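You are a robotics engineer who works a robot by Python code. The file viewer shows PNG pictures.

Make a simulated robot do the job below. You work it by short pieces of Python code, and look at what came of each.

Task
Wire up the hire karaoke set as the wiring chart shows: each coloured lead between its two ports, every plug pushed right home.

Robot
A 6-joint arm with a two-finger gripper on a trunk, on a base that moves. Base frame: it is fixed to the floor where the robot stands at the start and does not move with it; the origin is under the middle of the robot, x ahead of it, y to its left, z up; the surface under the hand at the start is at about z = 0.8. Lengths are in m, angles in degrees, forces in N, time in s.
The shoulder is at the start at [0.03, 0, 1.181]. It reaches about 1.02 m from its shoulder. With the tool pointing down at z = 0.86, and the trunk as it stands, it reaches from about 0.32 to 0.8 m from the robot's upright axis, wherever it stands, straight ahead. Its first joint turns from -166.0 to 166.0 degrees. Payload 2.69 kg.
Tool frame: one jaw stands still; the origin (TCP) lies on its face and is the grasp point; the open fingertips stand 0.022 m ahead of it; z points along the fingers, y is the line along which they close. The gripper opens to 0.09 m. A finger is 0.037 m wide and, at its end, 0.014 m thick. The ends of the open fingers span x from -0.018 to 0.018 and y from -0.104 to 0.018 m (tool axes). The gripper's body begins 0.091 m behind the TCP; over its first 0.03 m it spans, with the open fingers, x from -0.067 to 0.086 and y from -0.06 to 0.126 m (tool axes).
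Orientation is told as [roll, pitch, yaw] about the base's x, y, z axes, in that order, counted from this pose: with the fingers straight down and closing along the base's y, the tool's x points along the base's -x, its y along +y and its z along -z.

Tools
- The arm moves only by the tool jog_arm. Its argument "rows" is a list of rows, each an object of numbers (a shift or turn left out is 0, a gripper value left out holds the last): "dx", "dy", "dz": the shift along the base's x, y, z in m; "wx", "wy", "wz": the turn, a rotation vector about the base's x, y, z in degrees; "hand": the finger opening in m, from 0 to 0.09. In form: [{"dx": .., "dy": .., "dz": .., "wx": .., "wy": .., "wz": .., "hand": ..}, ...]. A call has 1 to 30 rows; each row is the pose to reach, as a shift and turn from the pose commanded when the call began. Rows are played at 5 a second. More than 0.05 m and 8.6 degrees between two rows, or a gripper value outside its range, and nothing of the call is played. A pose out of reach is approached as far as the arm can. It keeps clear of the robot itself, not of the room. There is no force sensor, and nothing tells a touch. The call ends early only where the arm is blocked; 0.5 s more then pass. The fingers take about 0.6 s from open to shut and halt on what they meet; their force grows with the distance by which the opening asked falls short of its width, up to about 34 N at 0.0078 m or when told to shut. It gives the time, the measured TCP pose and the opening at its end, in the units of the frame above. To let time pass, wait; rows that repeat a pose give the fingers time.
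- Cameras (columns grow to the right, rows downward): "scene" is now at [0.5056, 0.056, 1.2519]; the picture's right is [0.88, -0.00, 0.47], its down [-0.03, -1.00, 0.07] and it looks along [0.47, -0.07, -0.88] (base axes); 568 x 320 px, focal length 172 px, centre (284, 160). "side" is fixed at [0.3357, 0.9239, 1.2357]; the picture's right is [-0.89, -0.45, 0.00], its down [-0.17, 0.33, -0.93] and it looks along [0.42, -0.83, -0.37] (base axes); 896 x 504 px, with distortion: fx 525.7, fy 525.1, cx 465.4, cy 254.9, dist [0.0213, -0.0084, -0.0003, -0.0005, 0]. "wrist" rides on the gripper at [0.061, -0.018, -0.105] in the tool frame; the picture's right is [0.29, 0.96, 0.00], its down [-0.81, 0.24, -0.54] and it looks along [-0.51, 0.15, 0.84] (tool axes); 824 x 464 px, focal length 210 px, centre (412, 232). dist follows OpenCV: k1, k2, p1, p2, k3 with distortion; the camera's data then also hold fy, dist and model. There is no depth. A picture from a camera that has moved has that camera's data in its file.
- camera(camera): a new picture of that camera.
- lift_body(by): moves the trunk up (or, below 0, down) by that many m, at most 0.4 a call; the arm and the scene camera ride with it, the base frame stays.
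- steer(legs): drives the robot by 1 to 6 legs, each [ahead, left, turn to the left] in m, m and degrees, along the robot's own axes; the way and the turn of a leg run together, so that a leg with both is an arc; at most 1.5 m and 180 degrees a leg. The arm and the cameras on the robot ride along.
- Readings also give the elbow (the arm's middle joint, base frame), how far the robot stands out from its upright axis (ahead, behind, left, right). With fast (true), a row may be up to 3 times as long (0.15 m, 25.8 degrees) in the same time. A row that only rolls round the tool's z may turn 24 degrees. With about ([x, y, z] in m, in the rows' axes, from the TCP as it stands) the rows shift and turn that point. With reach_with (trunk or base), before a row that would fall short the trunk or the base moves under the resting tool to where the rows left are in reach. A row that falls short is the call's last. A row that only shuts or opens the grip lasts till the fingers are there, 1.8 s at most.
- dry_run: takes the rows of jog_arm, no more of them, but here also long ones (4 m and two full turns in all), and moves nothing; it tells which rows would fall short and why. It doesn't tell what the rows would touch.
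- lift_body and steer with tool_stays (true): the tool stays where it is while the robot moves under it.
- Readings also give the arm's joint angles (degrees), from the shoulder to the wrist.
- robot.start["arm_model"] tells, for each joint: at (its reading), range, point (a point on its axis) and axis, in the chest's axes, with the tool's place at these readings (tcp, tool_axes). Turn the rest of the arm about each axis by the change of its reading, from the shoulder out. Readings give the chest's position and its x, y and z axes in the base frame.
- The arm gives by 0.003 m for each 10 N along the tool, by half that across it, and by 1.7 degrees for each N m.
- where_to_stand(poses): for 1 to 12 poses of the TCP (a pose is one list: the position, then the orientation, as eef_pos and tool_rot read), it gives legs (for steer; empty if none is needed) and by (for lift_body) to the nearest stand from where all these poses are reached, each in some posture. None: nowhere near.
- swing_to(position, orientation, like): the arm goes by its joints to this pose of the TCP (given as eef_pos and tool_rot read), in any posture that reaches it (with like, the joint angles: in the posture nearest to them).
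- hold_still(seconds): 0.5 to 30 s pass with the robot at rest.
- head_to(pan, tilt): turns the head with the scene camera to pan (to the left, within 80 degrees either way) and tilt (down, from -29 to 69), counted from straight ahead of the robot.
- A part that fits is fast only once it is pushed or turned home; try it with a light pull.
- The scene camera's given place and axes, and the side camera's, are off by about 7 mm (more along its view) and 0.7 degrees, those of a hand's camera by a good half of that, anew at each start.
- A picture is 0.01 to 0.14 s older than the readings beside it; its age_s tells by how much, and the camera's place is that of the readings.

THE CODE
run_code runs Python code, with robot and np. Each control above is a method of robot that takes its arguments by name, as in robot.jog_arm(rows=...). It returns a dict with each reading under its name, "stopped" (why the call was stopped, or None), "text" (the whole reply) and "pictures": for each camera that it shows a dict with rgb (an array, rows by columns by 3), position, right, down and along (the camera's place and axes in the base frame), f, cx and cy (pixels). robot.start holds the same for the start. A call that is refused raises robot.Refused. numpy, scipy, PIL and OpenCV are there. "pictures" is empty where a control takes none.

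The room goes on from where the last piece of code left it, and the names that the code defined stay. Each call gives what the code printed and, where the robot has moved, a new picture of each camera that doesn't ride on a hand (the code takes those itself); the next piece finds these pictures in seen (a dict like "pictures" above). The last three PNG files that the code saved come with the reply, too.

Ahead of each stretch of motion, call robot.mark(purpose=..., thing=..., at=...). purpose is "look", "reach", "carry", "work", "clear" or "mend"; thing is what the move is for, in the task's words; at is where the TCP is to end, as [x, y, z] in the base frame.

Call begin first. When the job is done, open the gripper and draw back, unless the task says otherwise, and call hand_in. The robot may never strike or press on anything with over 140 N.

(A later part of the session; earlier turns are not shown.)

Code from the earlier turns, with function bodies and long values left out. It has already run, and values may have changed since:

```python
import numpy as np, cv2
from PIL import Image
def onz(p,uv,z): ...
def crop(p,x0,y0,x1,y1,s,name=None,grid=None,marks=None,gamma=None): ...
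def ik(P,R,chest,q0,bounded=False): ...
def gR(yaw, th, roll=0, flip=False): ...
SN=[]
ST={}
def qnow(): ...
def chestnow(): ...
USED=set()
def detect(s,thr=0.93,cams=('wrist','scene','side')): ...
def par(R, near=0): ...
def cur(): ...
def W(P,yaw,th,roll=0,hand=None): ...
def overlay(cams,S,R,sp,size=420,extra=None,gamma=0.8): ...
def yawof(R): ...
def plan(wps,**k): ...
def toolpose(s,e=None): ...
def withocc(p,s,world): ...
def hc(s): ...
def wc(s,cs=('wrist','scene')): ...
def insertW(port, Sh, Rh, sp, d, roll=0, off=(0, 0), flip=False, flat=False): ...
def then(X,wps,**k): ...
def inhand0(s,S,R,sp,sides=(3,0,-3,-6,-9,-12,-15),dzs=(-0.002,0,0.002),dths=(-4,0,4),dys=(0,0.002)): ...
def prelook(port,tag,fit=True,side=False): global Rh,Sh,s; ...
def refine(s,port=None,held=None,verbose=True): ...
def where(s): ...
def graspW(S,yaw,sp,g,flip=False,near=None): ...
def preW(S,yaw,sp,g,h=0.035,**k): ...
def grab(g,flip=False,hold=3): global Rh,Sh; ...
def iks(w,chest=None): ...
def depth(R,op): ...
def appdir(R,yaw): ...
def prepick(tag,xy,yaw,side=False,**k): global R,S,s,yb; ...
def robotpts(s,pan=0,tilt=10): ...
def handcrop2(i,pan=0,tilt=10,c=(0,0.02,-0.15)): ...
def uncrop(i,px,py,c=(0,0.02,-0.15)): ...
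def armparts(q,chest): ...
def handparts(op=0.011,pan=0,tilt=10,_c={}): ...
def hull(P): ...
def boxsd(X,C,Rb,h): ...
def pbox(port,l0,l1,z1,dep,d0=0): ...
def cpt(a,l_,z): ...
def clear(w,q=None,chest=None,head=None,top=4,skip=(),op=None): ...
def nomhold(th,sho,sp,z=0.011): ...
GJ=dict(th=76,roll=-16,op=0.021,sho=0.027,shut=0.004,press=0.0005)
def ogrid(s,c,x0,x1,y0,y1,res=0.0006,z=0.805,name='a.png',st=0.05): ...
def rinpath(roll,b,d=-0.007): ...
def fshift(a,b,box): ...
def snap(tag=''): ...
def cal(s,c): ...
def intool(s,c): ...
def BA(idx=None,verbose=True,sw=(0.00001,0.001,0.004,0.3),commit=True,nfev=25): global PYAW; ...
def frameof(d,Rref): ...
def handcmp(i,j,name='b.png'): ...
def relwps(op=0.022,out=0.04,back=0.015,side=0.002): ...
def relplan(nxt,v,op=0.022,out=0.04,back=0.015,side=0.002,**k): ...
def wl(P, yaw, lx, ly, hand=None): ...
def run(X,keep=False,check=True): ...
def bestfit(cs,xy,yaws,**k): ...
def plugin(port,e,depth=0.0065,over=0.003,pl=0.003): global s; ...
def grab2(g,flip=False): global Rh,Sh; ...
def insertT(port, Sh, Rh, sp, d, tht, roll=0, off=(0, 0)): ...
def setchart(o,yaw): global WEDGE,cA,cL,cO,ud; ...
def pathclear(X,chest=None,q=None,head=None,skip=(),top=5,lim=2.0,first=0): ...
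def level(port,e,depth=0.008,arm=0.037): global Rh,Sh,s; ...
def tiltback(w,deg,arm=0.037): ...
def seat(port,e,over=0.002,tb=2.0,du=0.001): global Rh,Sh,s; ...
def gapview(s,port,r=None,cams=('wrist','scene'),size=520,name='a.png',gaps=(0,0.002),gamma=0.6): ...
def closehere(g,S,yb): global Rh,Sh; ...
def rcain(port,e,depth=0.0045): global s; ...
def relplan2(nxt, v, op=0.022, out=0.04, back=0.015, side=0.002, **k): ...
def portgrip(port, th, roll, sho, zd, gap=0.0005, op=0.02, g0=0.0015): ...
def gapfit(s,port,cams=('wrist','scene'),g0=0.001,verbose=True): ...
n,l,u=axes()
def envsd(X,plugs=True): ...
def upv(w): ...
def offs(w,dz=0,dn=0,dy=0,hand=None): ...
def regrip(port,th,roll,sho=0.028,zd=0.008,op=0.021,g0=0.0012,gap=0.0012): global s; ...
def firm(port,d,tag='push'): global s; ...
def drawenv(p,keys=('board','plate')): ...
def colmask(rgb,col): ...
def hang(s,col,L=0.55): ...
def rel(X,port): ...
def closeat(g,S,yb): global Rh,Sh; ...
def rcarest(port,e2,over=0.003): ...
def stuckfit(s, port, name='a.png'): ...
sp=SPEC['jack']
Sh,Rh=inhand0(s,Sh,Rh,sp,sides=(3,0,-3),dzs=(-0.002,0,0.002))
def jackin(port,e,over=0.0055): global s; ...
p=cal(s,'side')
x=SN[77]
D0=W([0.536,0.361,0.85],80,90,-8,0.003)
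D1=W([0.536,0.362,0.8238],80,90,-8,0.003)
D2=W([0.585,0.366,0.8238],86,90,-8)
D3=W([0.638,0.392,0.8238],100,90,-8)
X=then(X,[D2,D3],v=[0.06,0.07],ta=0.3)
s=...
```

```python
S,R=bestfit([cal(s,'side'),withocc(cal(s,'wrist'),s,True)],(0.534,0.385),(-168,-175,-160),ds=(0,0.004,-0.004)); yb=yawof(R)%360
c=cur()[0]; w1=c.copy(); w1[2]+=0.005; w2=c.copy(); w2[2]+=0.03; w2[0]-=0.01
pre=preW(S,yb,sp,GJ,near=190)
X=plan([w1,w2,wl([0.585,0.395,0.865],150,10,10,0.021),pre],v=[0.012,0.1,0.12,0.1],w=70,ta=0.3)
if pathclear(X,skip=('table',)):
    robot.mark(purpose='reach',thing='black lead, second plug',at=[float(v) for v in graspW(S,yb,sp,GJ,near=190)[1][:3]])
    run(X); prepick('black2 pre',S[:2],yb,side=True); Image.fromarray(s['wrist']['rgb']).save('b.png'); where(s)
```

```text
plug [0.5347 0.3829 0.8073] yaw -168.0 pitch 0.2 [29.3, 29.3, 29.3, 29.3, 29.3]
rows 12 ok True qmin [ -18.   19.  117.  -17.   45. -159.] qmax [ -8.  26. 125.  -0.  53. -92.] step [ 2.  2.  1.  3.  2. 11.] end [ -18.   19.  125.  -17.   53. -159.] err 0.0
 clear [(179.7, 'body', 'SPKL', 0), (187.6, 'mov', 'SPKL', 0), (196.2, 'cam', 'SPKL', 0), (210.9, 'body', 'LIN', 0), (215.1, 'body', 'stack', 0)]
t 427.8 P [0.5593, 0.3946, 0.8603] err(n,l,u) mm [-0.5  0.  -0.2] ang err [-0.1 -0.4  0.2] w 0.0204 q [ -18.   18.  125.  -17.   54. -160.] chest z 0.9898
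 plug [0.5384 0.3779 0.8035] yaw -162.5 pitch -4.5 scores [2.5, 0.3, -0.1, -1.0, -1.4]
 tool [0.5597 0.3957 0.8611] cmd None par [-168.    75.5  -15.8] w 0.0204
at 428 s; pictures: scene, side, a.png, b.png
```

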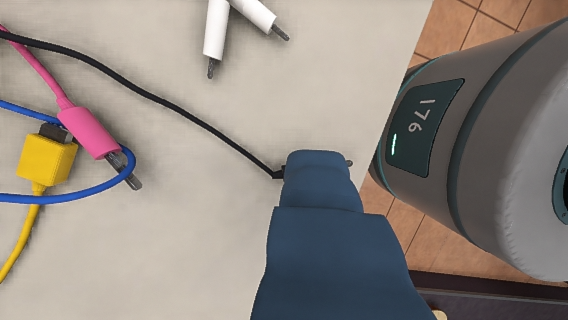

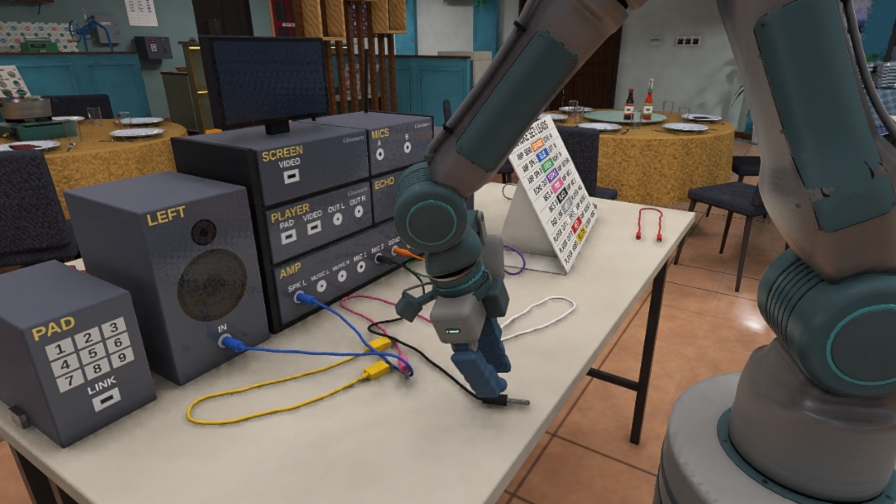

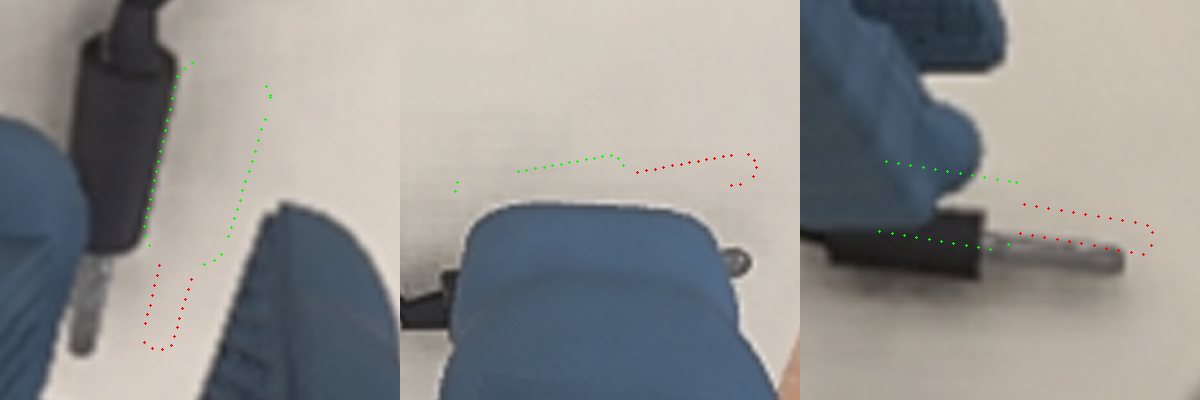

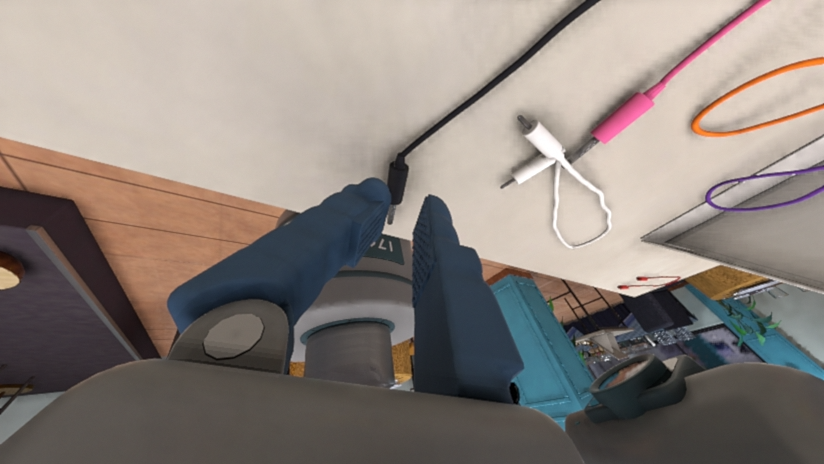

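```python
g=onz(cal(s,'side'),np.array([507.5,401.]),0.8073); print(g)
prepick('black2 pre',g[:2],200,side=True); S1=S.copy(); prepick('black2 pre',S[:2],yb,side=True); print(S-S1, yb)
A,G,R_=graspW(S,yb,sp,GJ,near=190); print(iks(G))
```

```text
[0.5368 0.3962 0.8073]
 plug [0.5386 0.3949 0.8075] yaw -163.8 pitch -0.2 scores [21.8, 21.7, 21.7, 21.7, 21.7]
 plug [0.5386 0.3949 0.8075] yaw -163.9 pitch -0.1 scores [21.7, 21.6, 21.6, 21.6, 21.6]
[0. 0. 0.] 196.1497209380815
[array([ -19.383 ,   23.2227,  125.9657,  -20.0393,   47.8689, -159.3651]), array([-19.365 ,  23.2235, 125.9419, 159.9606, -47.8925,  20.6087])]
at 428 s; pictures: a.png
```

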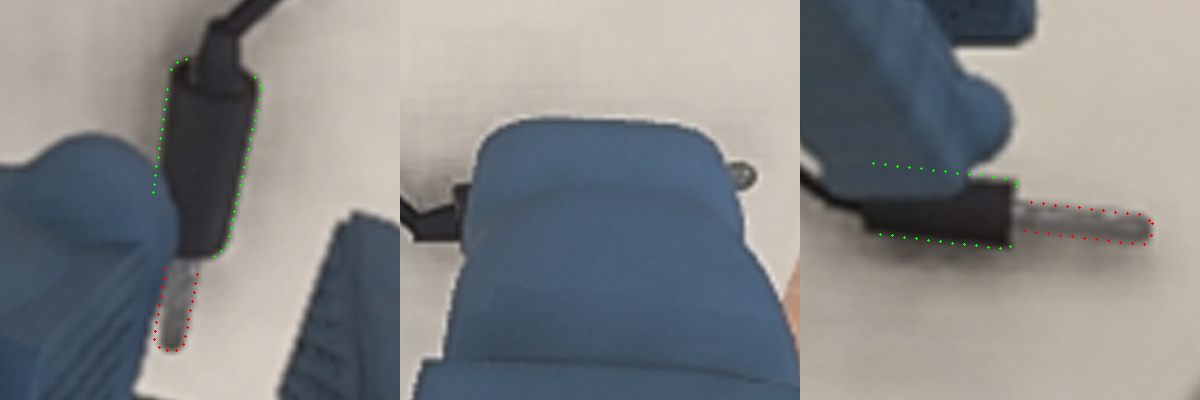

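```python
GJ=dict(GJ,sho=0.028)
r=grab(GJ); s=snap('black2 closed'); print((Sh*1000).round(1)); Sh,Rh=inhand0(s,Sh,Rh,sp,sides=(3,0,-3,-6),dzs=(-0.002,0,0.002))
Image.fromarray(overlay(hc(s),Sh,Rh,sp,420)).save('b.png')
if r['width']>0.009:
    w=insertW('MB',Sh,Rh,sp,-0.007,6); w0=w.copy(); w0[:3]+=-n*0.03+[0,0.012,0.0]
    robot.mark(purpose='carry',thing='black plug to MICS B',at=[float(v) for v in w[:3]])
    c=cur()[0]; w1=c.copy(); w1[:3]+=[0.003,0,0.025]
    X=plan([w1,wl([0.60,0.35,0.94],160,10,12),wl([0.68,0.25,1.03],80,2,6),wl([0.76,0.14,1.06],15,-8,6),w0,w],v=[0.08,0.18,0.18,0.18,0.16,0.07],w=60)
    if pathclear(X,skip=('table',)):
        run(X); e=prelook('MB','MB pre'); Image.fromarray(s['wrist']['rgb']).save('c.png'); print(clear(insertW('MB',Sh,Rh,sp,0.0298,6)))
```

```text
t 430.1 P [0.5674, 0.4006, 0.8243] err(n,l,u) mm [0.9 1.2 0.1] ang err [0.3 0.3 0.1] w 0.0096 q [ -19.   23.  126.  -20.   48. -160.] chest z 0.9899
[-24.6  -7.3  22. ]
 scores [29.3, 29.3, 29.3]
 fit n [(36, 29), (0, 47)] med res 0.11 sig [0.14 0.06 0.13] [0.  0.3 0.2]
 in hand S [-23.3  -8.4  21.7] theta 78.4 side -2.6 tip [-52.5  -9.8  27.7]
rows 25 ok True qmin [ -19.   12.   61.  -20.   48. -160.] qmax [ 23.  35. 126.  -1.  71. -21.] step [ 4.  3.  5.  2.  4. 10.] end [ 23.  35.  61.  -2.  71. -21.] err 0.0
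 clear [(43.3, 'fix', 'stack', 24), (44.9, 'mov', 'stack', 24), (72.6, 'head', 'stack', 24), (80.7, 'teal', 'stack', 24), (84.0, 'fix', 'EIN', 24)]
t 435.9 P [0.8402, 0.056, 1.0645] err(n,l,u) mm [-0.1 -1.7 -0.3] ang err [-0.   0.5 -0.2] w 0.0094 q [ 23.  35.  61.  -2.  72. -21.] chest z 0.9895
 rings wMUSL:40/0.10 wMUSR:40/0.11 wMIC1:38/0.15 wPPAD:42/0.24 wPVID:42/0.30 wOUTL:40/0.09 wOUTR:40/0.07 wSVID:21/0.27 wMB:21/0.06 sMA:28/0.13 sMB:31/0.05 e [ 0.1  0.4 -0.1] [-0.01 -0.   -0.04] dport [-0.06 -0.26  0.03]
 tip rel. port (in,left,up) mm [-7.16 -1.39 -0.09] axis yaw,pitch,roll [ -0.1  -0.4 -21.1]
 fit n [(16, 20), (0, 35)] med res 0.14 sig [0.16 0.09 0.16] [0.  0.3 0.3]
 in hand S [-23.5  -7.8  21.9] theta 77.2 side -1.9 tip [-52.5  -8.9  28.5]
 tip rel. port (in,left,up) mm [-6.97 -0.5  -0.98] axis yaw,pitch,roll [  0.5  -1.6 -21.1]
[(6.6, 'fix', 'stack'), (8.7, 'mov', 'stack'), (47.3, 'head', 'stack'), (65.7, 'body', 'stack')]
at 436 s; pictures: scene, side, b.png, a.png, c.png
```

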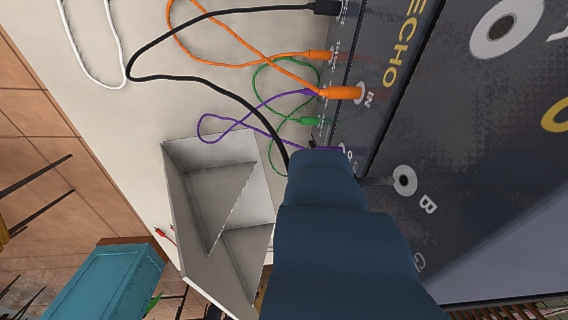

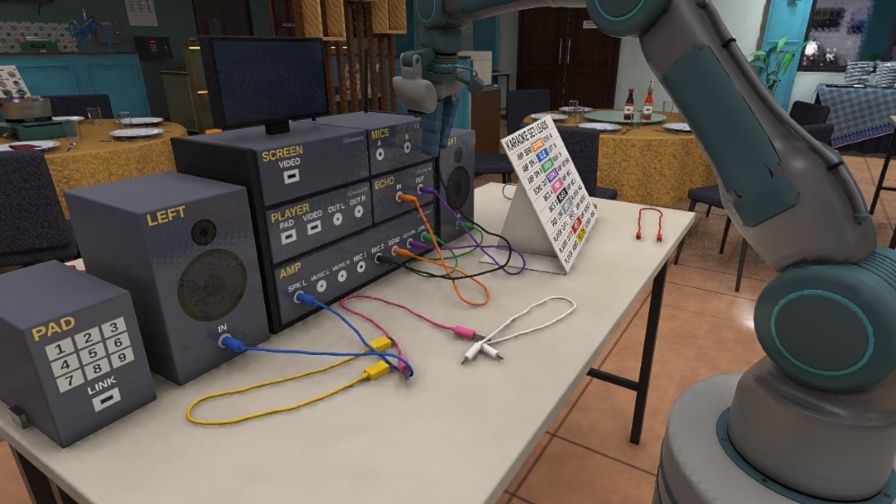

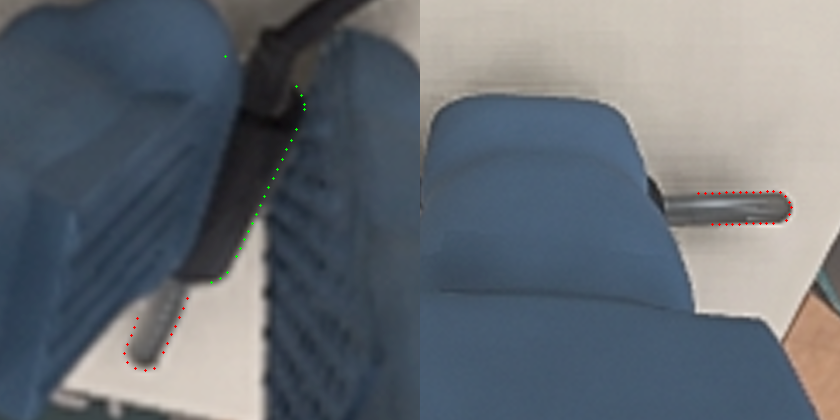

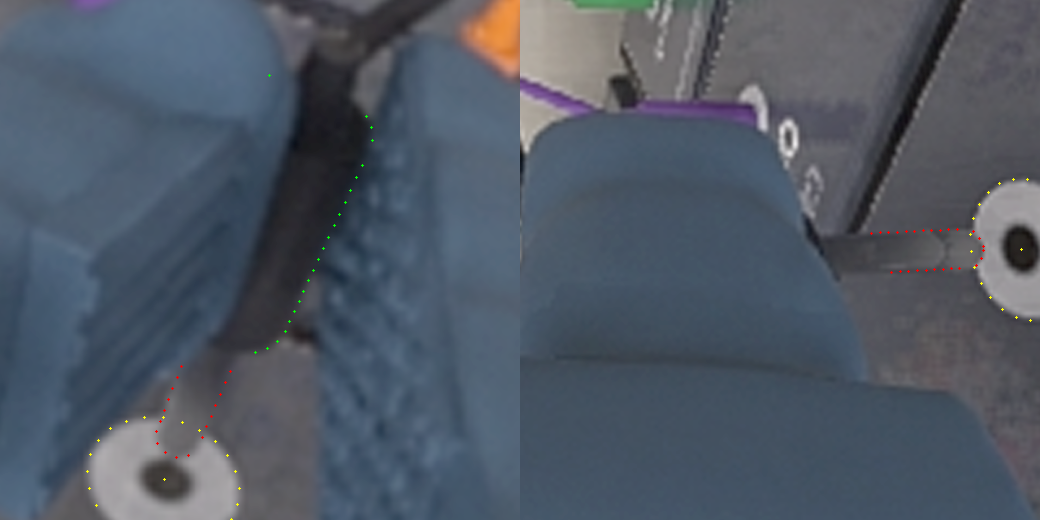

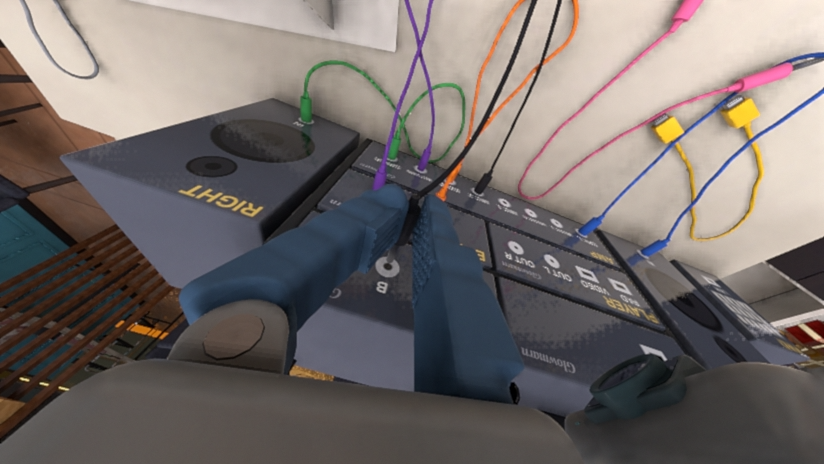

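```python
for p_ in('MIC2','SEND','EIN','RET','EOUT','SPKR','RIN','SPKL','LIN'): gapfit(s,p_)
lag=jackin('MB',e,over=0.006)
if lag is not False and lag>0.004:
    gapfit(s,'MB'); mv,lag=firm('MB',-lag-0.002,'pull')
```

```text
gap MIC2 {'wrist': 1.29, 'scene': 0.51}
 gap SEND {'wrist': 1.18, 'scene': 0.44}
 gap EIN {'wrist': 0.99, 'scene': 0.02}
 gap RET {'wrist': 0.95, 'scene': -2.33}
 gap EOUT {'wrist': 1.08, 'scene': 1.0}
 gap SPKR {'wrist': 1.13, 'scene': 0.92}
 gap RIN {'wrist': 0.87, 'scene': 1.0}
 gap SPKL {'wrist': 1.48, 'scene': 1.0}
 gap LIN {'wrist': 2.65, 'scene': 1.0}
t 437.4 P [0.8538, 0.0549, 1.0668] err(n,l,u) mm [ 0.2 -0.3  1.3] ang err [ 0.  -0.1 -0.1] w 0.0094 q [ 23.  37.  57.  -2.  74. -20.] chest z 0.9895
 tip rel. port (in,left,up) mm [6.43 0.58 0.16] axis yaw,pitch,roll [  0.5  -1.6 -21.1]
 in hand S [-23.3  -7.9  22. ] theta 77.0 side -1.6 tip [-52.4  -8.8  28.7]
 slip mm 0.1
t 439.1 P [0.8773, 0.0535, 1.0659] err(n,l,u) mm [-5.6  0.5  0.4] ang err [-0.4  0.6 -0.1] w 0.0094 q [ 22.  44.  46.  -2.  79. -19.] chest z 0.9893
 tip rel. port (in,left,up) mm [29.66 -0.18 -1.43] axis yaw,pitch,roll [  0.   -2.4 -21. ]
 pressing by mm 5.8 w 0.0094 [(6.8, 'fix', 'stack'), (8.2, 'mov', 'stack')]
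 gap MB {'wrist': -0.49, 'scene': 1.0}
t 440.8 P [0.877, 0.0533, 1.0655] err(n,l,u) mm [1.9 0.3 0. ] ang err [-0.2 -0.1 -0. ] w 0.0096 q [ 22.  42.  49.  -2.  77. -20.] chest z 0.9898
 gap MB {'wrist': -0.16, 'scene': 0.5}
 moved mm -0.29 lag -1.7
at 441 s; pictures: scene, side, c.png, b.png, a.png
```

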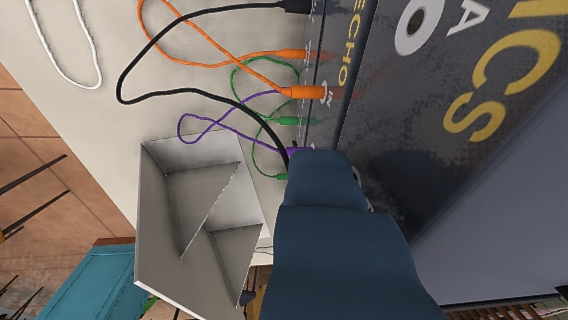

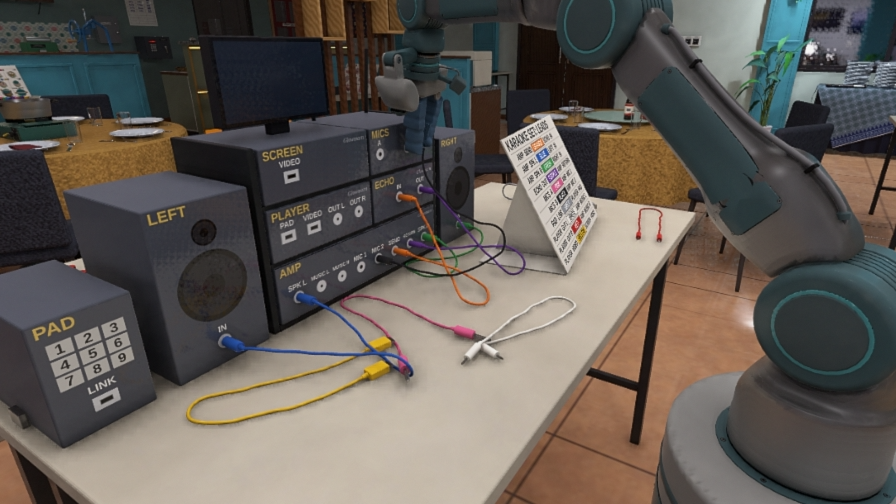

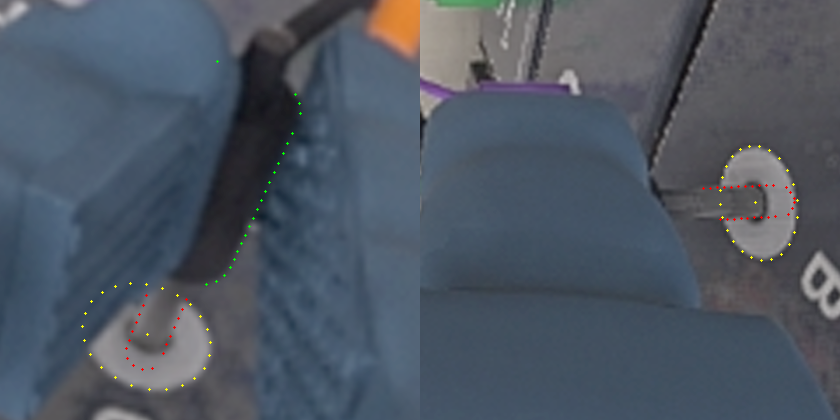

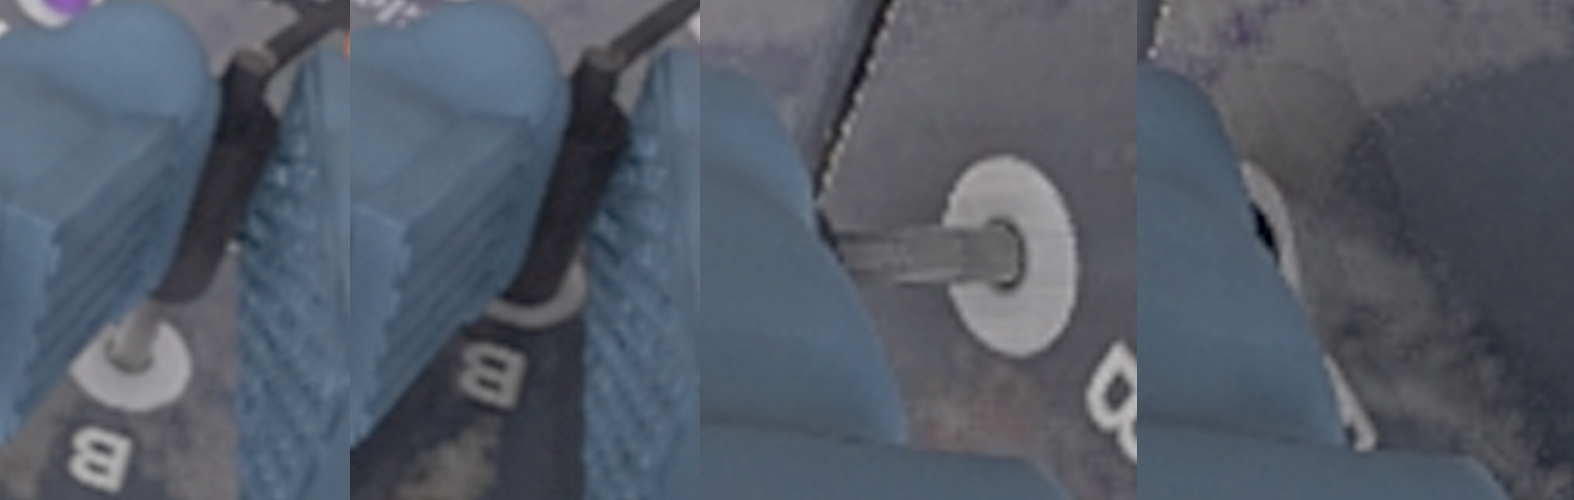

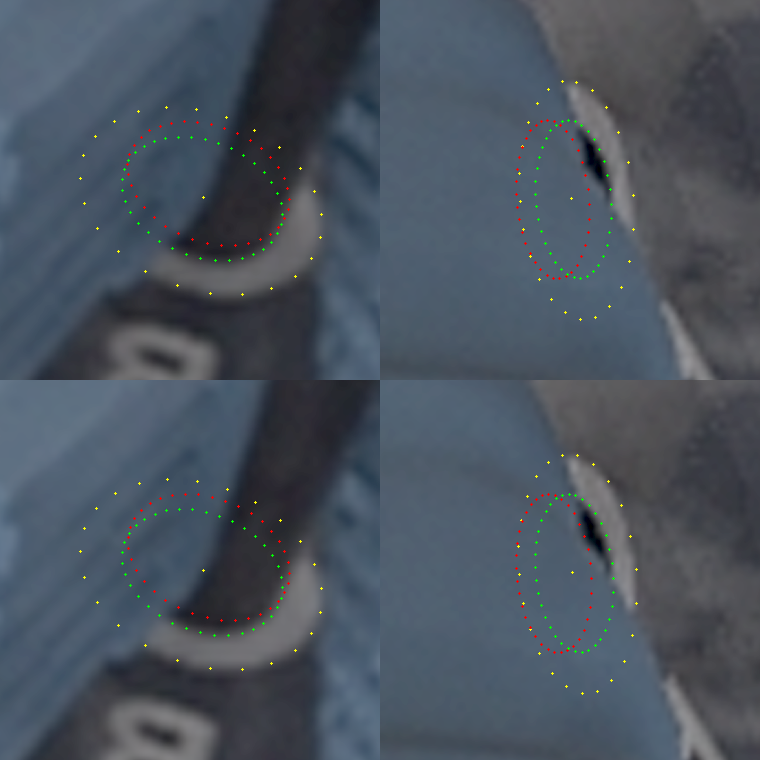

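```python
USED.add('MB')
S,R=bestfit([cal(s,'side')],(0.657,0.262),(175,185,195),ds=(0,0.004,-0.004)); yb=yawof(R)%360
pre=preW(S,yb,sp,GJ,near=190); A,G,R_=graspW(S,yb,sp,GJ,near=190); print(iks(G)[0])
X=relplan2([wl([0.79,0.14,1.10],20,-6,8,0.021),wl([0.70,0.25,1.00],110,4,12,0.021),pre],v=[0.2,0.25,0.18],op=0.022,out=0.03,back=0.012,w=80)
if pathclear(X,first=4):
    robot.mark(purpose='reach',thing='pink lead, first plug',at=[float(v) for v in G[:3]])
    run(X); prepick('pink1 pre',S[:2],yb,side=True); Image.fromarray(s['wrist']['rgb']).save('b.png'); where(s)
```

```text
plug [0.6583 0.2624 0.8077] yaw 166.2 pitch 0.9 [13.1, 12.8, 12.4, 9.9, 9.8]
[   3.414    35.7404  101.7204  -14.8098   60.2416 -158.5064]
rows 19 ok True qmin [   2.   19.   48.  -14.   64. -159.] qmax [ 22.  42. 101.  -2.  79. -20.] step [ 3.  5.  8.  3.  3. 14.] end [   2.   33.  100.  -14.   65. -159.] err 0.0
 clear [(16.3, 'fix', 'MB', 4), (19.5, 'mov', 'stack', 4), (20.1, 'fix', 'stack', 4), (20.8, 'mov', 'MB', 4), (32.8, 'mov', 'table', 18)]
t 445.6 P [0.688, 0.2619, 0.8582] err(n,l,u) mm [ 1.   0.5 -2.3] ang err [ 0.  -0.5  0.3] w 0.0216 q [   3.   33.  100.  -14.   65. -160.] chest z 0.99
 plug [0.6582 0.2671 0.8092] yaw 170.0 pitch 3.1 scores [10.9, 9.4, 8.5, 7.9, 7.5]
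 tool [0.6884 0.2624 0.8591] cmd None par [166.2  75.5 -15.7] w 0.0216
at 446 s; pictures: scene, side, a.png, b.png
```

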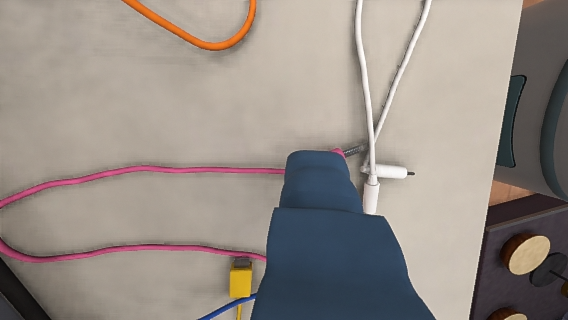

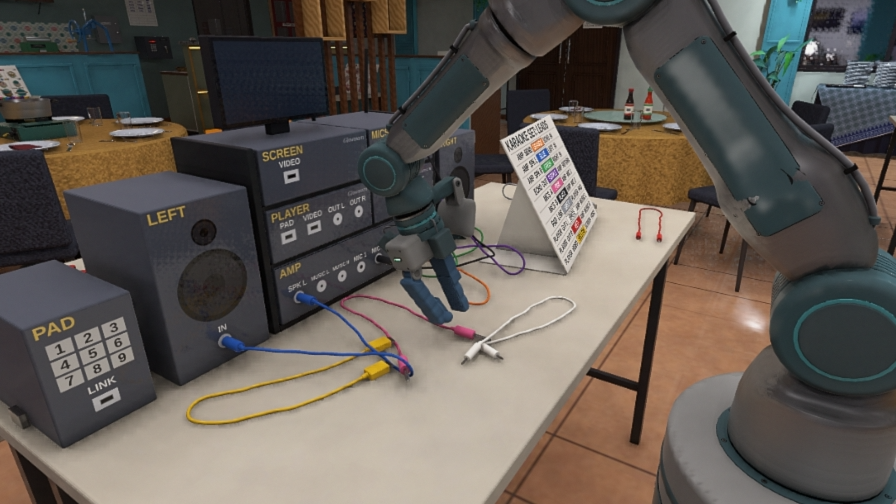

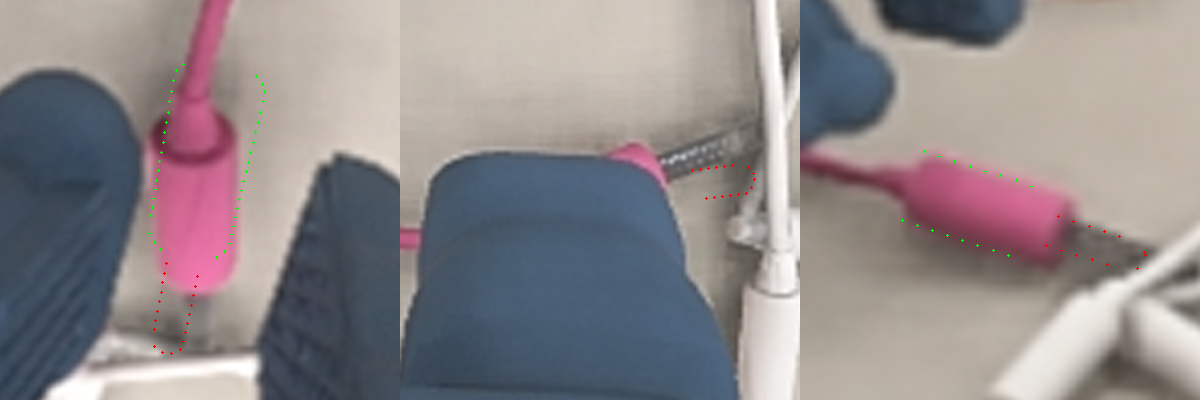

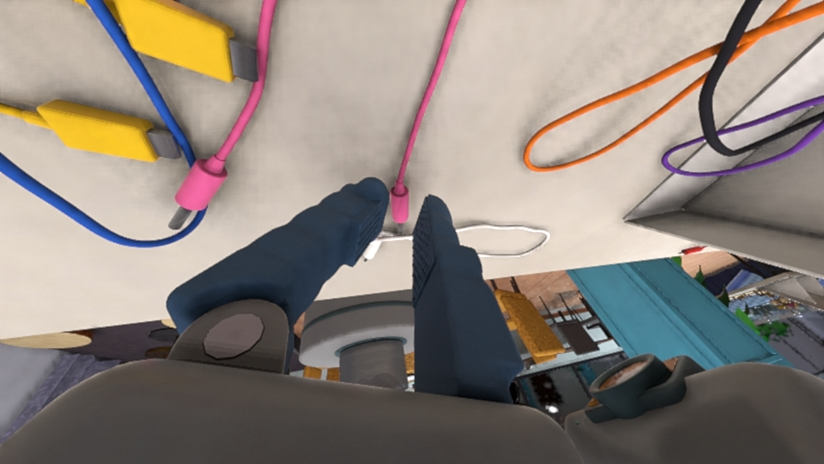

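```python
cs=wc(s)+[cal(s,'side')]; S,R=bestfit(cs,(0.653,0.263),(182,187,192),ds=(0,0.003,-0.003)); yb=yawof(R)%360
Image.fromarray(overlay(cs,S,R,sp,400)).save('a.png')
A,G,R_=graspW(S,yb,sp,GJ,near=190)
for dy in (0,-0.04,-0.08,-0.12):
    ch=(chestnow()[0]+[0,dy,0],chestnow()[1]); q,e_=ik(G[:3],gR(*G[3:6]),ch,qnow()); print(dy,q.round(0),e_)
print(ST['r']['text'])
```

```text
plug [0.6493 0.2656 0.8077] yaw -179.2 pitch -3.6 [17.0, 16.9, 16.8, 12.8, 12.8]
0 [   1.   34.  106.  -19.   56. -167.] 1.9508184573086764e-13
-0.04 [  -4.   34.  106.  -18.   57. -164.] 1.8656491911965472e-13
-0.08 [  -8.   34.  105.  -16.   58. -161.] 1.6360568000266672e-13
-0.12 [ -12.   35.  104.  -15.   59. -158.] 3.634380164383011e-13
clock: 445.6
eef_pos: [0.688, 0.2619, 0.8582]
tool_rot: [16.2, -13.9, 162.2]
width: 0.0216
joint angles: [2.7, 32.8, 0.0, 100.2, -13.5, 64.9, -159.6]
elbow: [0.4564, 0.3264, 1.3102]
joints allow a turn about the tool's z of: [330.0, -10.0]
trunk travel left (down, up): [-0.058, 0.482]
robot x, y, heading: [0.1758, 0.337, -0.4]
stands out: [0.639, 0.27, 0.27, 0.27]
chest position: [0.1768, 0.3373, 0.99]
chest axes: [[1.0, -0.0055, -0.0033], [0.0055, 1.0, 0.0002], [0.0033, -0.0002, 1.0]]
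head pan, tilt: [5.9, 30.0]
at 446 s; pictures: a.png
```

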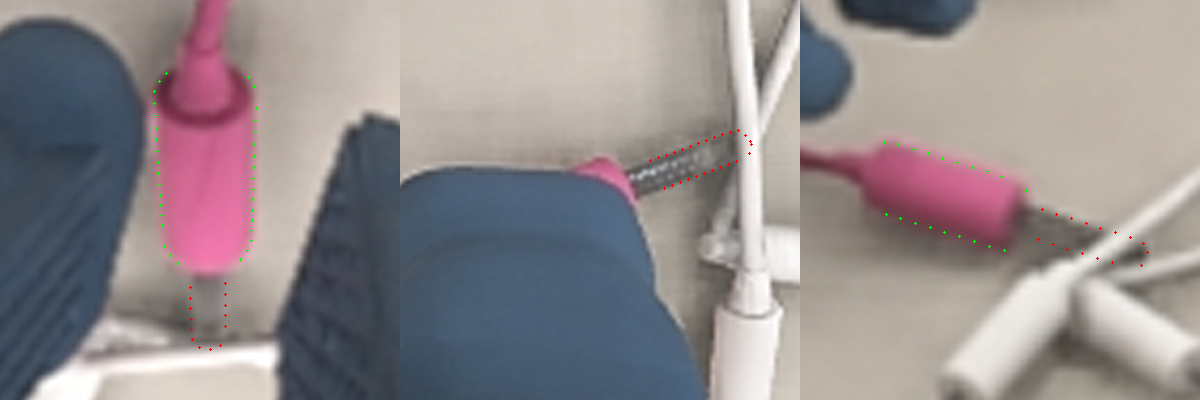

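```python
r=grab(GJ); s=snap('pink1 closed'); print((Sh*1000).round(1)); Sh,Rh=inhand0(s,Sh,Rh,sp,sides=(3,0,-3,-6),dzs=(-0.002,0,0.002))
Image.fromarray(overlay(hc(s),Sh,Rh,sp,420)).save('a.png')
if r['width']>0.009:
    robot.mark(purpose='carry',thing='pink lead to MICS A',at=[0.85,0.135,1.065])
    c=cur()[0]; w1=c.copy(); w1[:3]+=[0.016,0,0.004]; w2=c.copy(); w2[:3]+=[0.026,0,0.03]
    X=plan([w1,w2,wl([0.71,0.25,0.98],140,8,12),wl([0.73,0.22,1.14],70,0,6),wl([0.75,0.19,1.25],15,-10,4)],v=[0.05,0.08,0.18,0.16,0.12],w=60)
    if pathclear(X,skip=('table',)):
        run(X); s=snap('pink1 lifted'); where(s); Image.fromarray(s['wrist']['rgb']).save('b.png')
```

```text
t 447.8 P [0.6754, 0.2627, 0.8259] err(n,l,u) mm [-2.  -0.1  1.7] ang err [ 0.1  0.2 -0.1] w 0.0111 q [   1.   33.  107.  -20.   56. -166.] chest z 0.99
[-21.3  -7.3  22.4]
 scores [12.7, 9.2, 9.0]
 fit n [(24, 17), (0, 34)] med res 0.22 sig [0.27 0.16 0.26] [0.  0.4 0.5]
 in hand S [-24.6  -6.6  28.4] theta 73.2 side -4.7 tip [-53.1  -9.   37. ]
rows 20 ok True qmin [   1.   17.   59.  -20.   56. -168.] qmax [ 14.  34. 107.  -1.  92. -30.] step [ 2.  3.  4.  3.  3. 11.] end [ 14.  18.  59.  -1.  92. -30.] err 0.0
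 clear [(105.4, 'cam', 'SPKL', 2), (105.4, 'cam', 'stack', 5), (125.4, 'j5', 'stack', 4), (133.3, 'body', 'stack', 9), (143.0, 'head', 'MIC2', 2)]
t 452.1 P [0.7492, 0.1889, 1.2494] err(n,l,u) mm [-0.7 -1.2 -0.6] ang err [ 0.2  0.4 -0.2] w 0.0111 q [ 14.  18.  59.  -1.  93. -30.] chest z 0.99
 tool [0.7491 0.1888 1.2503] cmd None par [14.6 81.7  6.2] w 0.0111
at 452 s; pictures: scene, side, a.png, b.png
```

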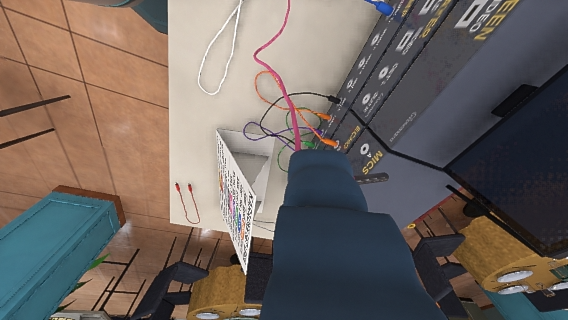

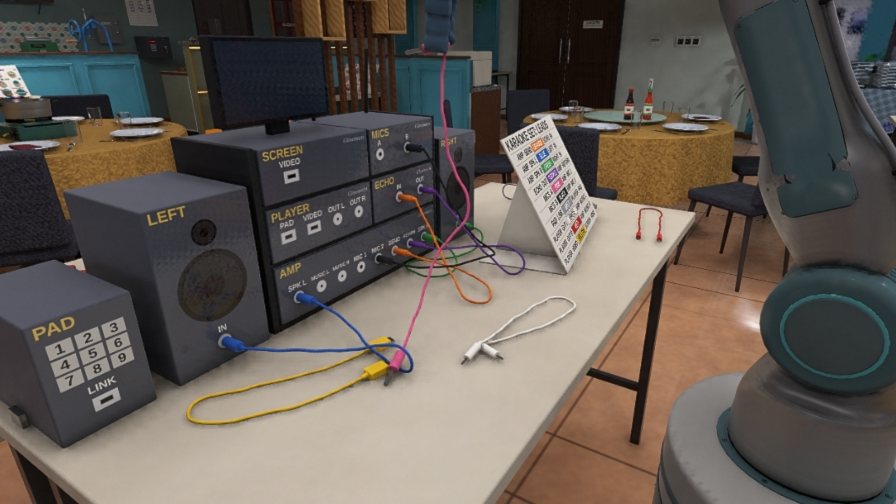

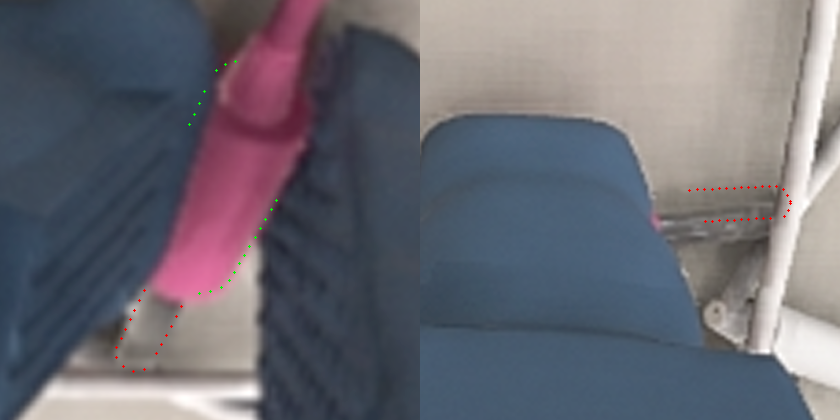

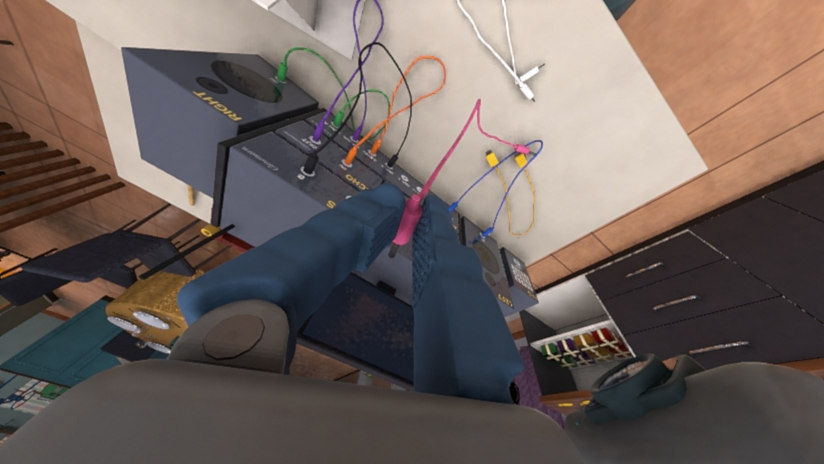

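```python
Image.fromarray(np.hstack([crop(s['side'],345,320,435,400,8),crop(s['wrist'],470,110,560,190,8)])).save('a.png')
Sh,Rh=inhand0(s,np.array([-0.0225,-0.0075,0.021]),nomhold(76,0.027,sp)[1],sp,sides=(3,0,-3,-6),dzs=(-0.002,0,0.002)); Image.fromarray(overlay(hc(s),Sh,Rh,sp,420)).save('b.png')
```

```text
scores [20.6, 20.6, 20.6]
 fit n [(39, 27), (0, 36)] med res 0.15 sig [0.17 0.05 0.15] [0.  0.3 0.2]
 in hand S [-21.5  -7.2  21.9] theta 70.6 side -1.7 tip [-49.6  -8.1  31.8]
at 452 s; pictures: a.png, b.png
```

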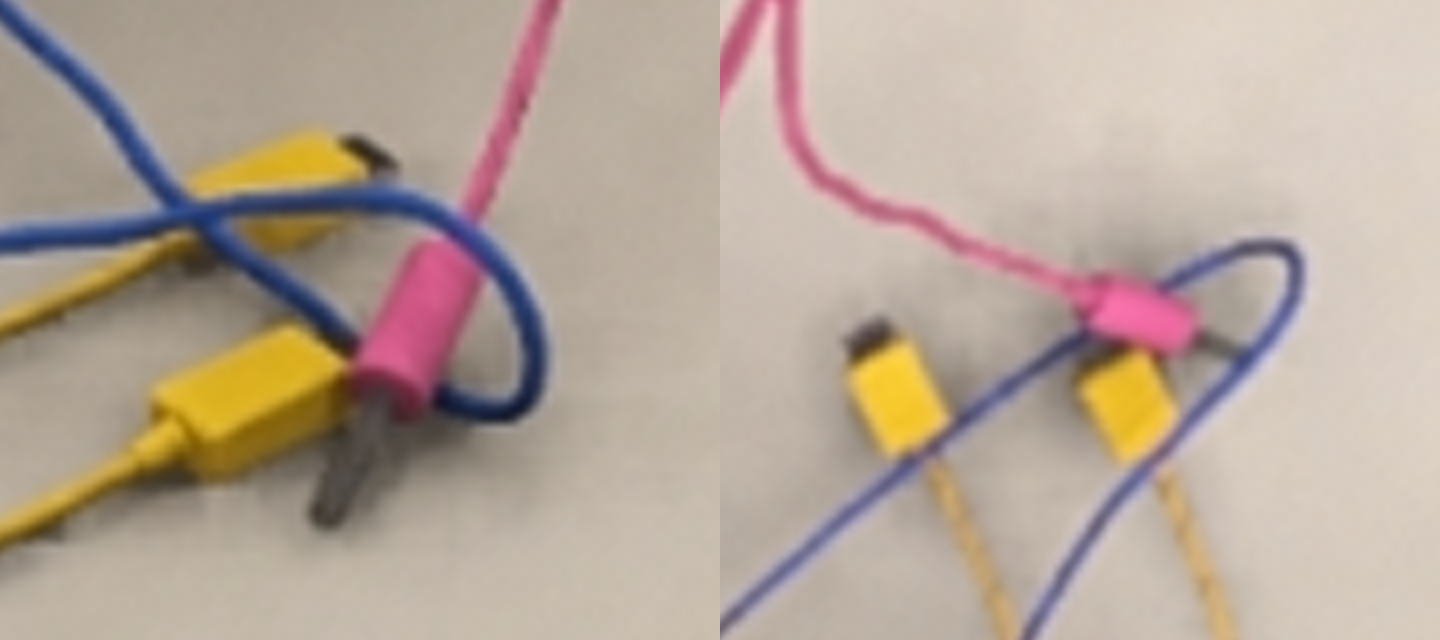

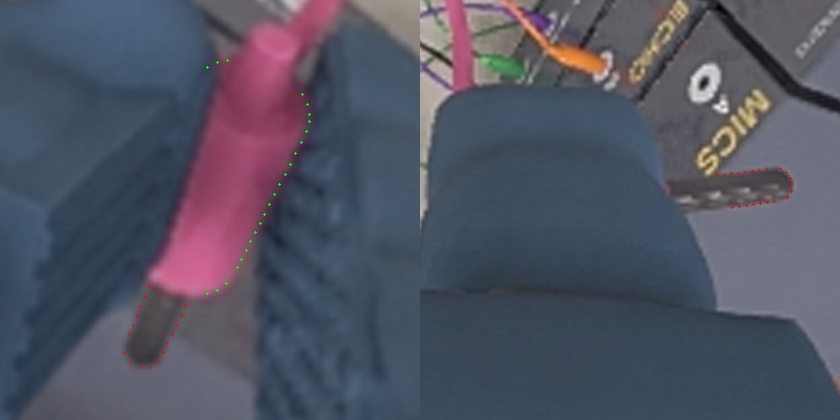

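```python
X=plan([wl([0.79,0.18,1.325],5,-18,2),W([0.83,0.235,1.41],-5,58,0)],v=[0.09,0.08],ta=0.6)
if pathclear(X):
    run(X); s=snap('pink hang'); where(s)
def colmask(rgb,col):
    h=cv2.cvtColor(rgb,cv2.COLOR_RGB2HSV).astype(int); H,S_,V=h[...,0],h[...,1],h[...,2]
    if col=='orange': return (H>=6)&(H<=16)&(S_>170)&(V>110)
    if col=='red': return ((H<=4)|(H>=175))&(S_>150)&(V>70)
    if col=='pink': return (H>=160)&(H<=174)&(S_>90)&(V>100)
for i in range(3):
    s=snap('pink hang'); h_=hang(s,'pink'); print(None if h_ is None else (h_[0].round(3),h_[1])); SN.pop()
Image.fromarray(s['wrist']['rgb']).save('b.png')
```

```text
rows 15 ok False qmin [ 10.  18.  12.  -1.  93. -30.] qmax [ 16.  36.  59.   4. 109.  -4.] step [ 1.  4. 11.  1.  4.  3.] end [ 10.  33.  12.   3. 100.  -4.] err 12.6
 clear [(146.0, 'fix', 'mon', 9), (151.0, 'mov', 'mon', 8), (191.8, 'teal', 'mon', 1), (195.8, 'body', 'mon', 0), (203.1, 'fix', 'stack', 0)]
(array([0.788, 0.172, 0.679]), [array([31.6, -5.5]), array([16.9, -8.3])])
(array([0.792, 0.166, 0.675]), [array([31.1, -5.3]), array([16.6, -8.1])])
(array([0.789, 0.17 , 0.678]), [array([31.6, -5.5]), array([16.9, -8.3])])
at 452 s; pictures: b.png
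```

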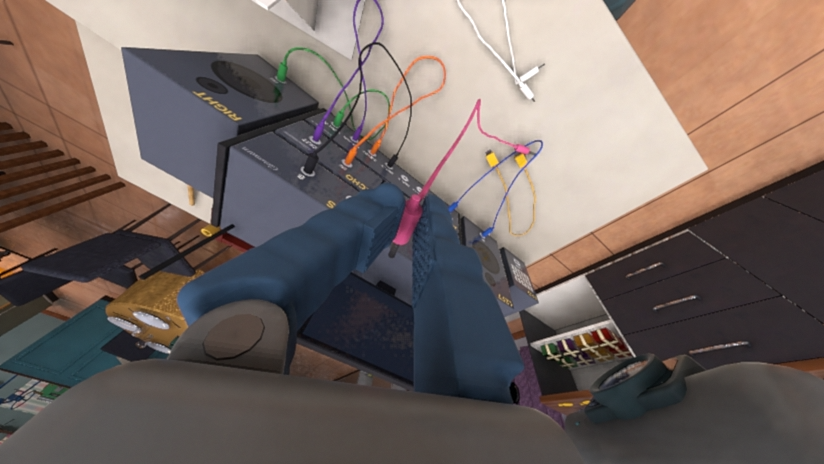

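```python
X=plan([W([0.79,0.18,1.325],3,60,2),W([0.83,0.235,1.41],-5,42,0)],v=[0.09,0.08],ta=0.6)
if pathclear(X):
    run(X); s=snap('pink hang'); where(s)
    for i in range(3):
        s=snap('pink hang'); h_=hang(s,'pink'); print(None if h_ is None else (h_[0].round(3),h_[1])); SN.pop()
    Image.fromarray(s['wrist']['rgb']).save('b.png')
```

```text
rows 15 ok True qmin [ 11.  14.  51.  -1.  67. -30.] qmax [18. 18. 59.  9. 93. -6.] step [1. 1. 1. 2. 3. 2.] end [11. 14. 51.  5. 67. -6.] err 0.0
 clear [(146.5, 'fix', 'mon', 8), (152.1, 'mov', 'mon', 8), (192.6, 'teal', 'mon', 0), (196.4, 'body', 'mon', 0), (203.1, 'fix', 'stack', 0)]
t 455.6 P [0.8304, 0.2356, 1.4136] err(n,l,u) mm [0.3 0.6 3.6] ang err [-0.2 -0.2  0.1] w 0.0111 q [11. 13. 51.  5. 68. -6.] chest z 0.99
 tool [0.8292 0.235  1.4134] cmd None par [-5.1 41.8  0. ] w 0.0111
(array([0.842, 0.235, 0.888]), [array([-3.5,  0.1]), array([-1.6,  1.8])])
(array([0.832, 0.198, 0.867]), [array([ 0.6, -0.1]), array([ 0.3, -0.3])])
(array([0.836, 0.227, 0.895]), [array([-4.6,  0.1]), array([-2.1,  2.4])])
at 459 s; pictures: scene, side, b.png
```

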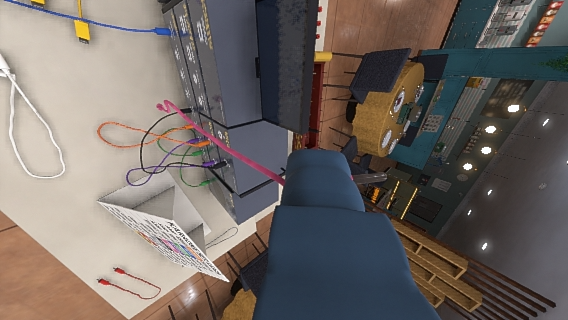

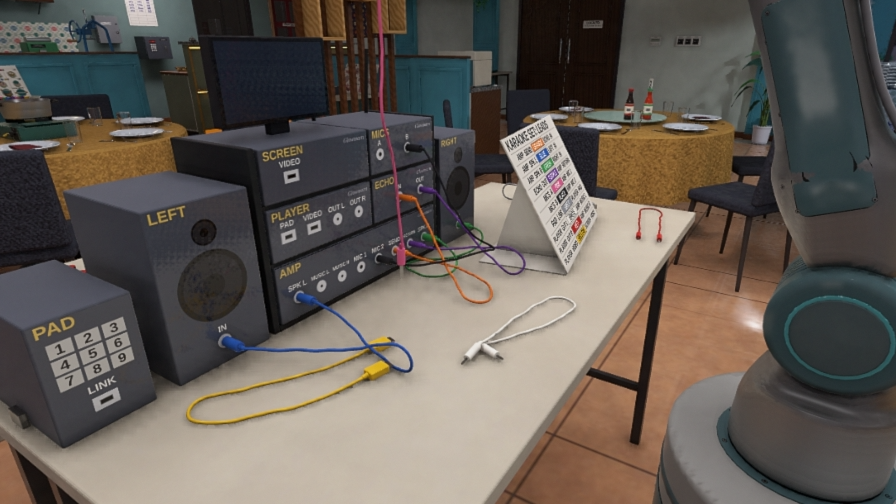

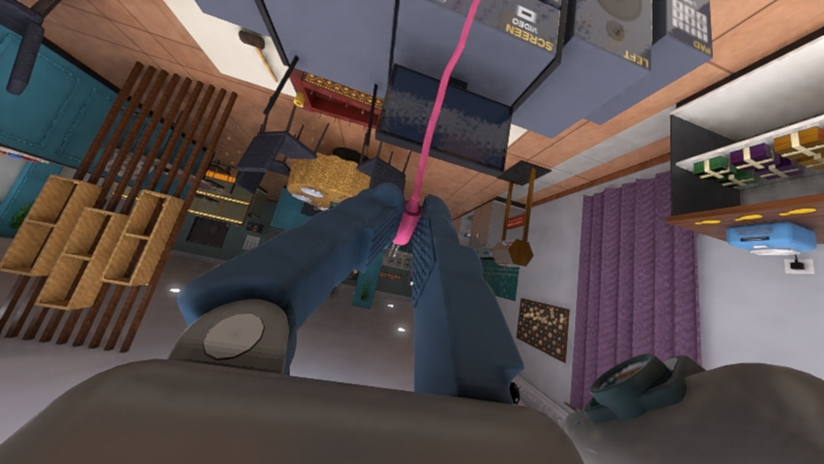

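```python
w=insertW('MA',Sh,Rh,sp,-0.007,4); w0=w.copy(); w0[:3]+=-n*0.035+[0,0.008,0.004]
X=plan([W([0.82,0.24,1.375],-5,46,0),W([0.765,0.24,1.30],-5,56,0),W([0.67,0.23,1.19],-5,66,0),W([0.73,0.175,1.105],-5,70,2),w0,w],v=[0.08,0.13,0.16,0.15,0.14,0.07])
if pathclear(X):
    run(X); e=prelook('MA','MA pre'); Image.fromarray(s['wrist']['rgb']).save('c.png'); print(clear(insertW('MA',Sh,Rh,sp,0.0298,4)))
```

```text
rows 23 ok True qmin [ 10.  -3.  51.   1.  55. -15.] qmax [18. 27. 99.  5. 68. -5.] step [1. 4. 6. 1. 2. 1.] end [ 17.  27.  76.   1.  57. -15.] err 0.0
 clear [(41.2, 'fix', 'stack', 22), (44.9, 'mov', 'stack', 22), (53.9, 'mov', 'MB', 22), (80.9, 'head', 'stack', 22), (83.4, 'fix', 'MB', 22)]
t 466.8 P [0.8482, 0.1394, 1.0586] err(n,l,u) mm [ 0.1  1.7 -3.4] ang err [-0.2  0.3 -0. ] w 0.0111 q [ 17.  26.  77.   1.  57. -14.] chest z 0.9893
 rings wMUSL:40/0.09 wMUSR:40/0.08 wMIC1:40/0.08 wPPAD:42/0.19 wPVID:42/0.23 wOUTL:40/0.08 wOUTR:20/0.07 wSVID:42/0.28 wMA:19/0.07 sMIC1:38/0.14 sOUTR:40/0.11 sMA:35/0.06 e [-0.3  0.1  0.1] [-0.    0.01 -0.02] dport [ 0.22  0.03 -0.3 ]
 tip rel. port (in,left,up) mm [-8.41  0.4  -2.51] axis yaw,pitch,roll [-0.3 -0.2 -4. ]
 fit n [(37, 24), (0, 33)] med res 0.17 sig [0.16 0.07 0.17] [0.  0.4 0.2]
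 in hand S [-21.3  -7.2  21.6] theta 70.6 side -1.5 tip [-49.4  -8.   31.5]
 tip rel. port (in,left,up) mm [-8.61  0.51 -2.33] axis yaw,pitch,roll [-0.1 -0.2 -4. ]
[(3.9, 'fix', 'stack'), (7.5, 'mov', 'stack'), (46.0, 'mov', 'MB'), (51.8, 'head', 'stack')]
at 467 s; pictures: scene, side, a.png, c.png
```

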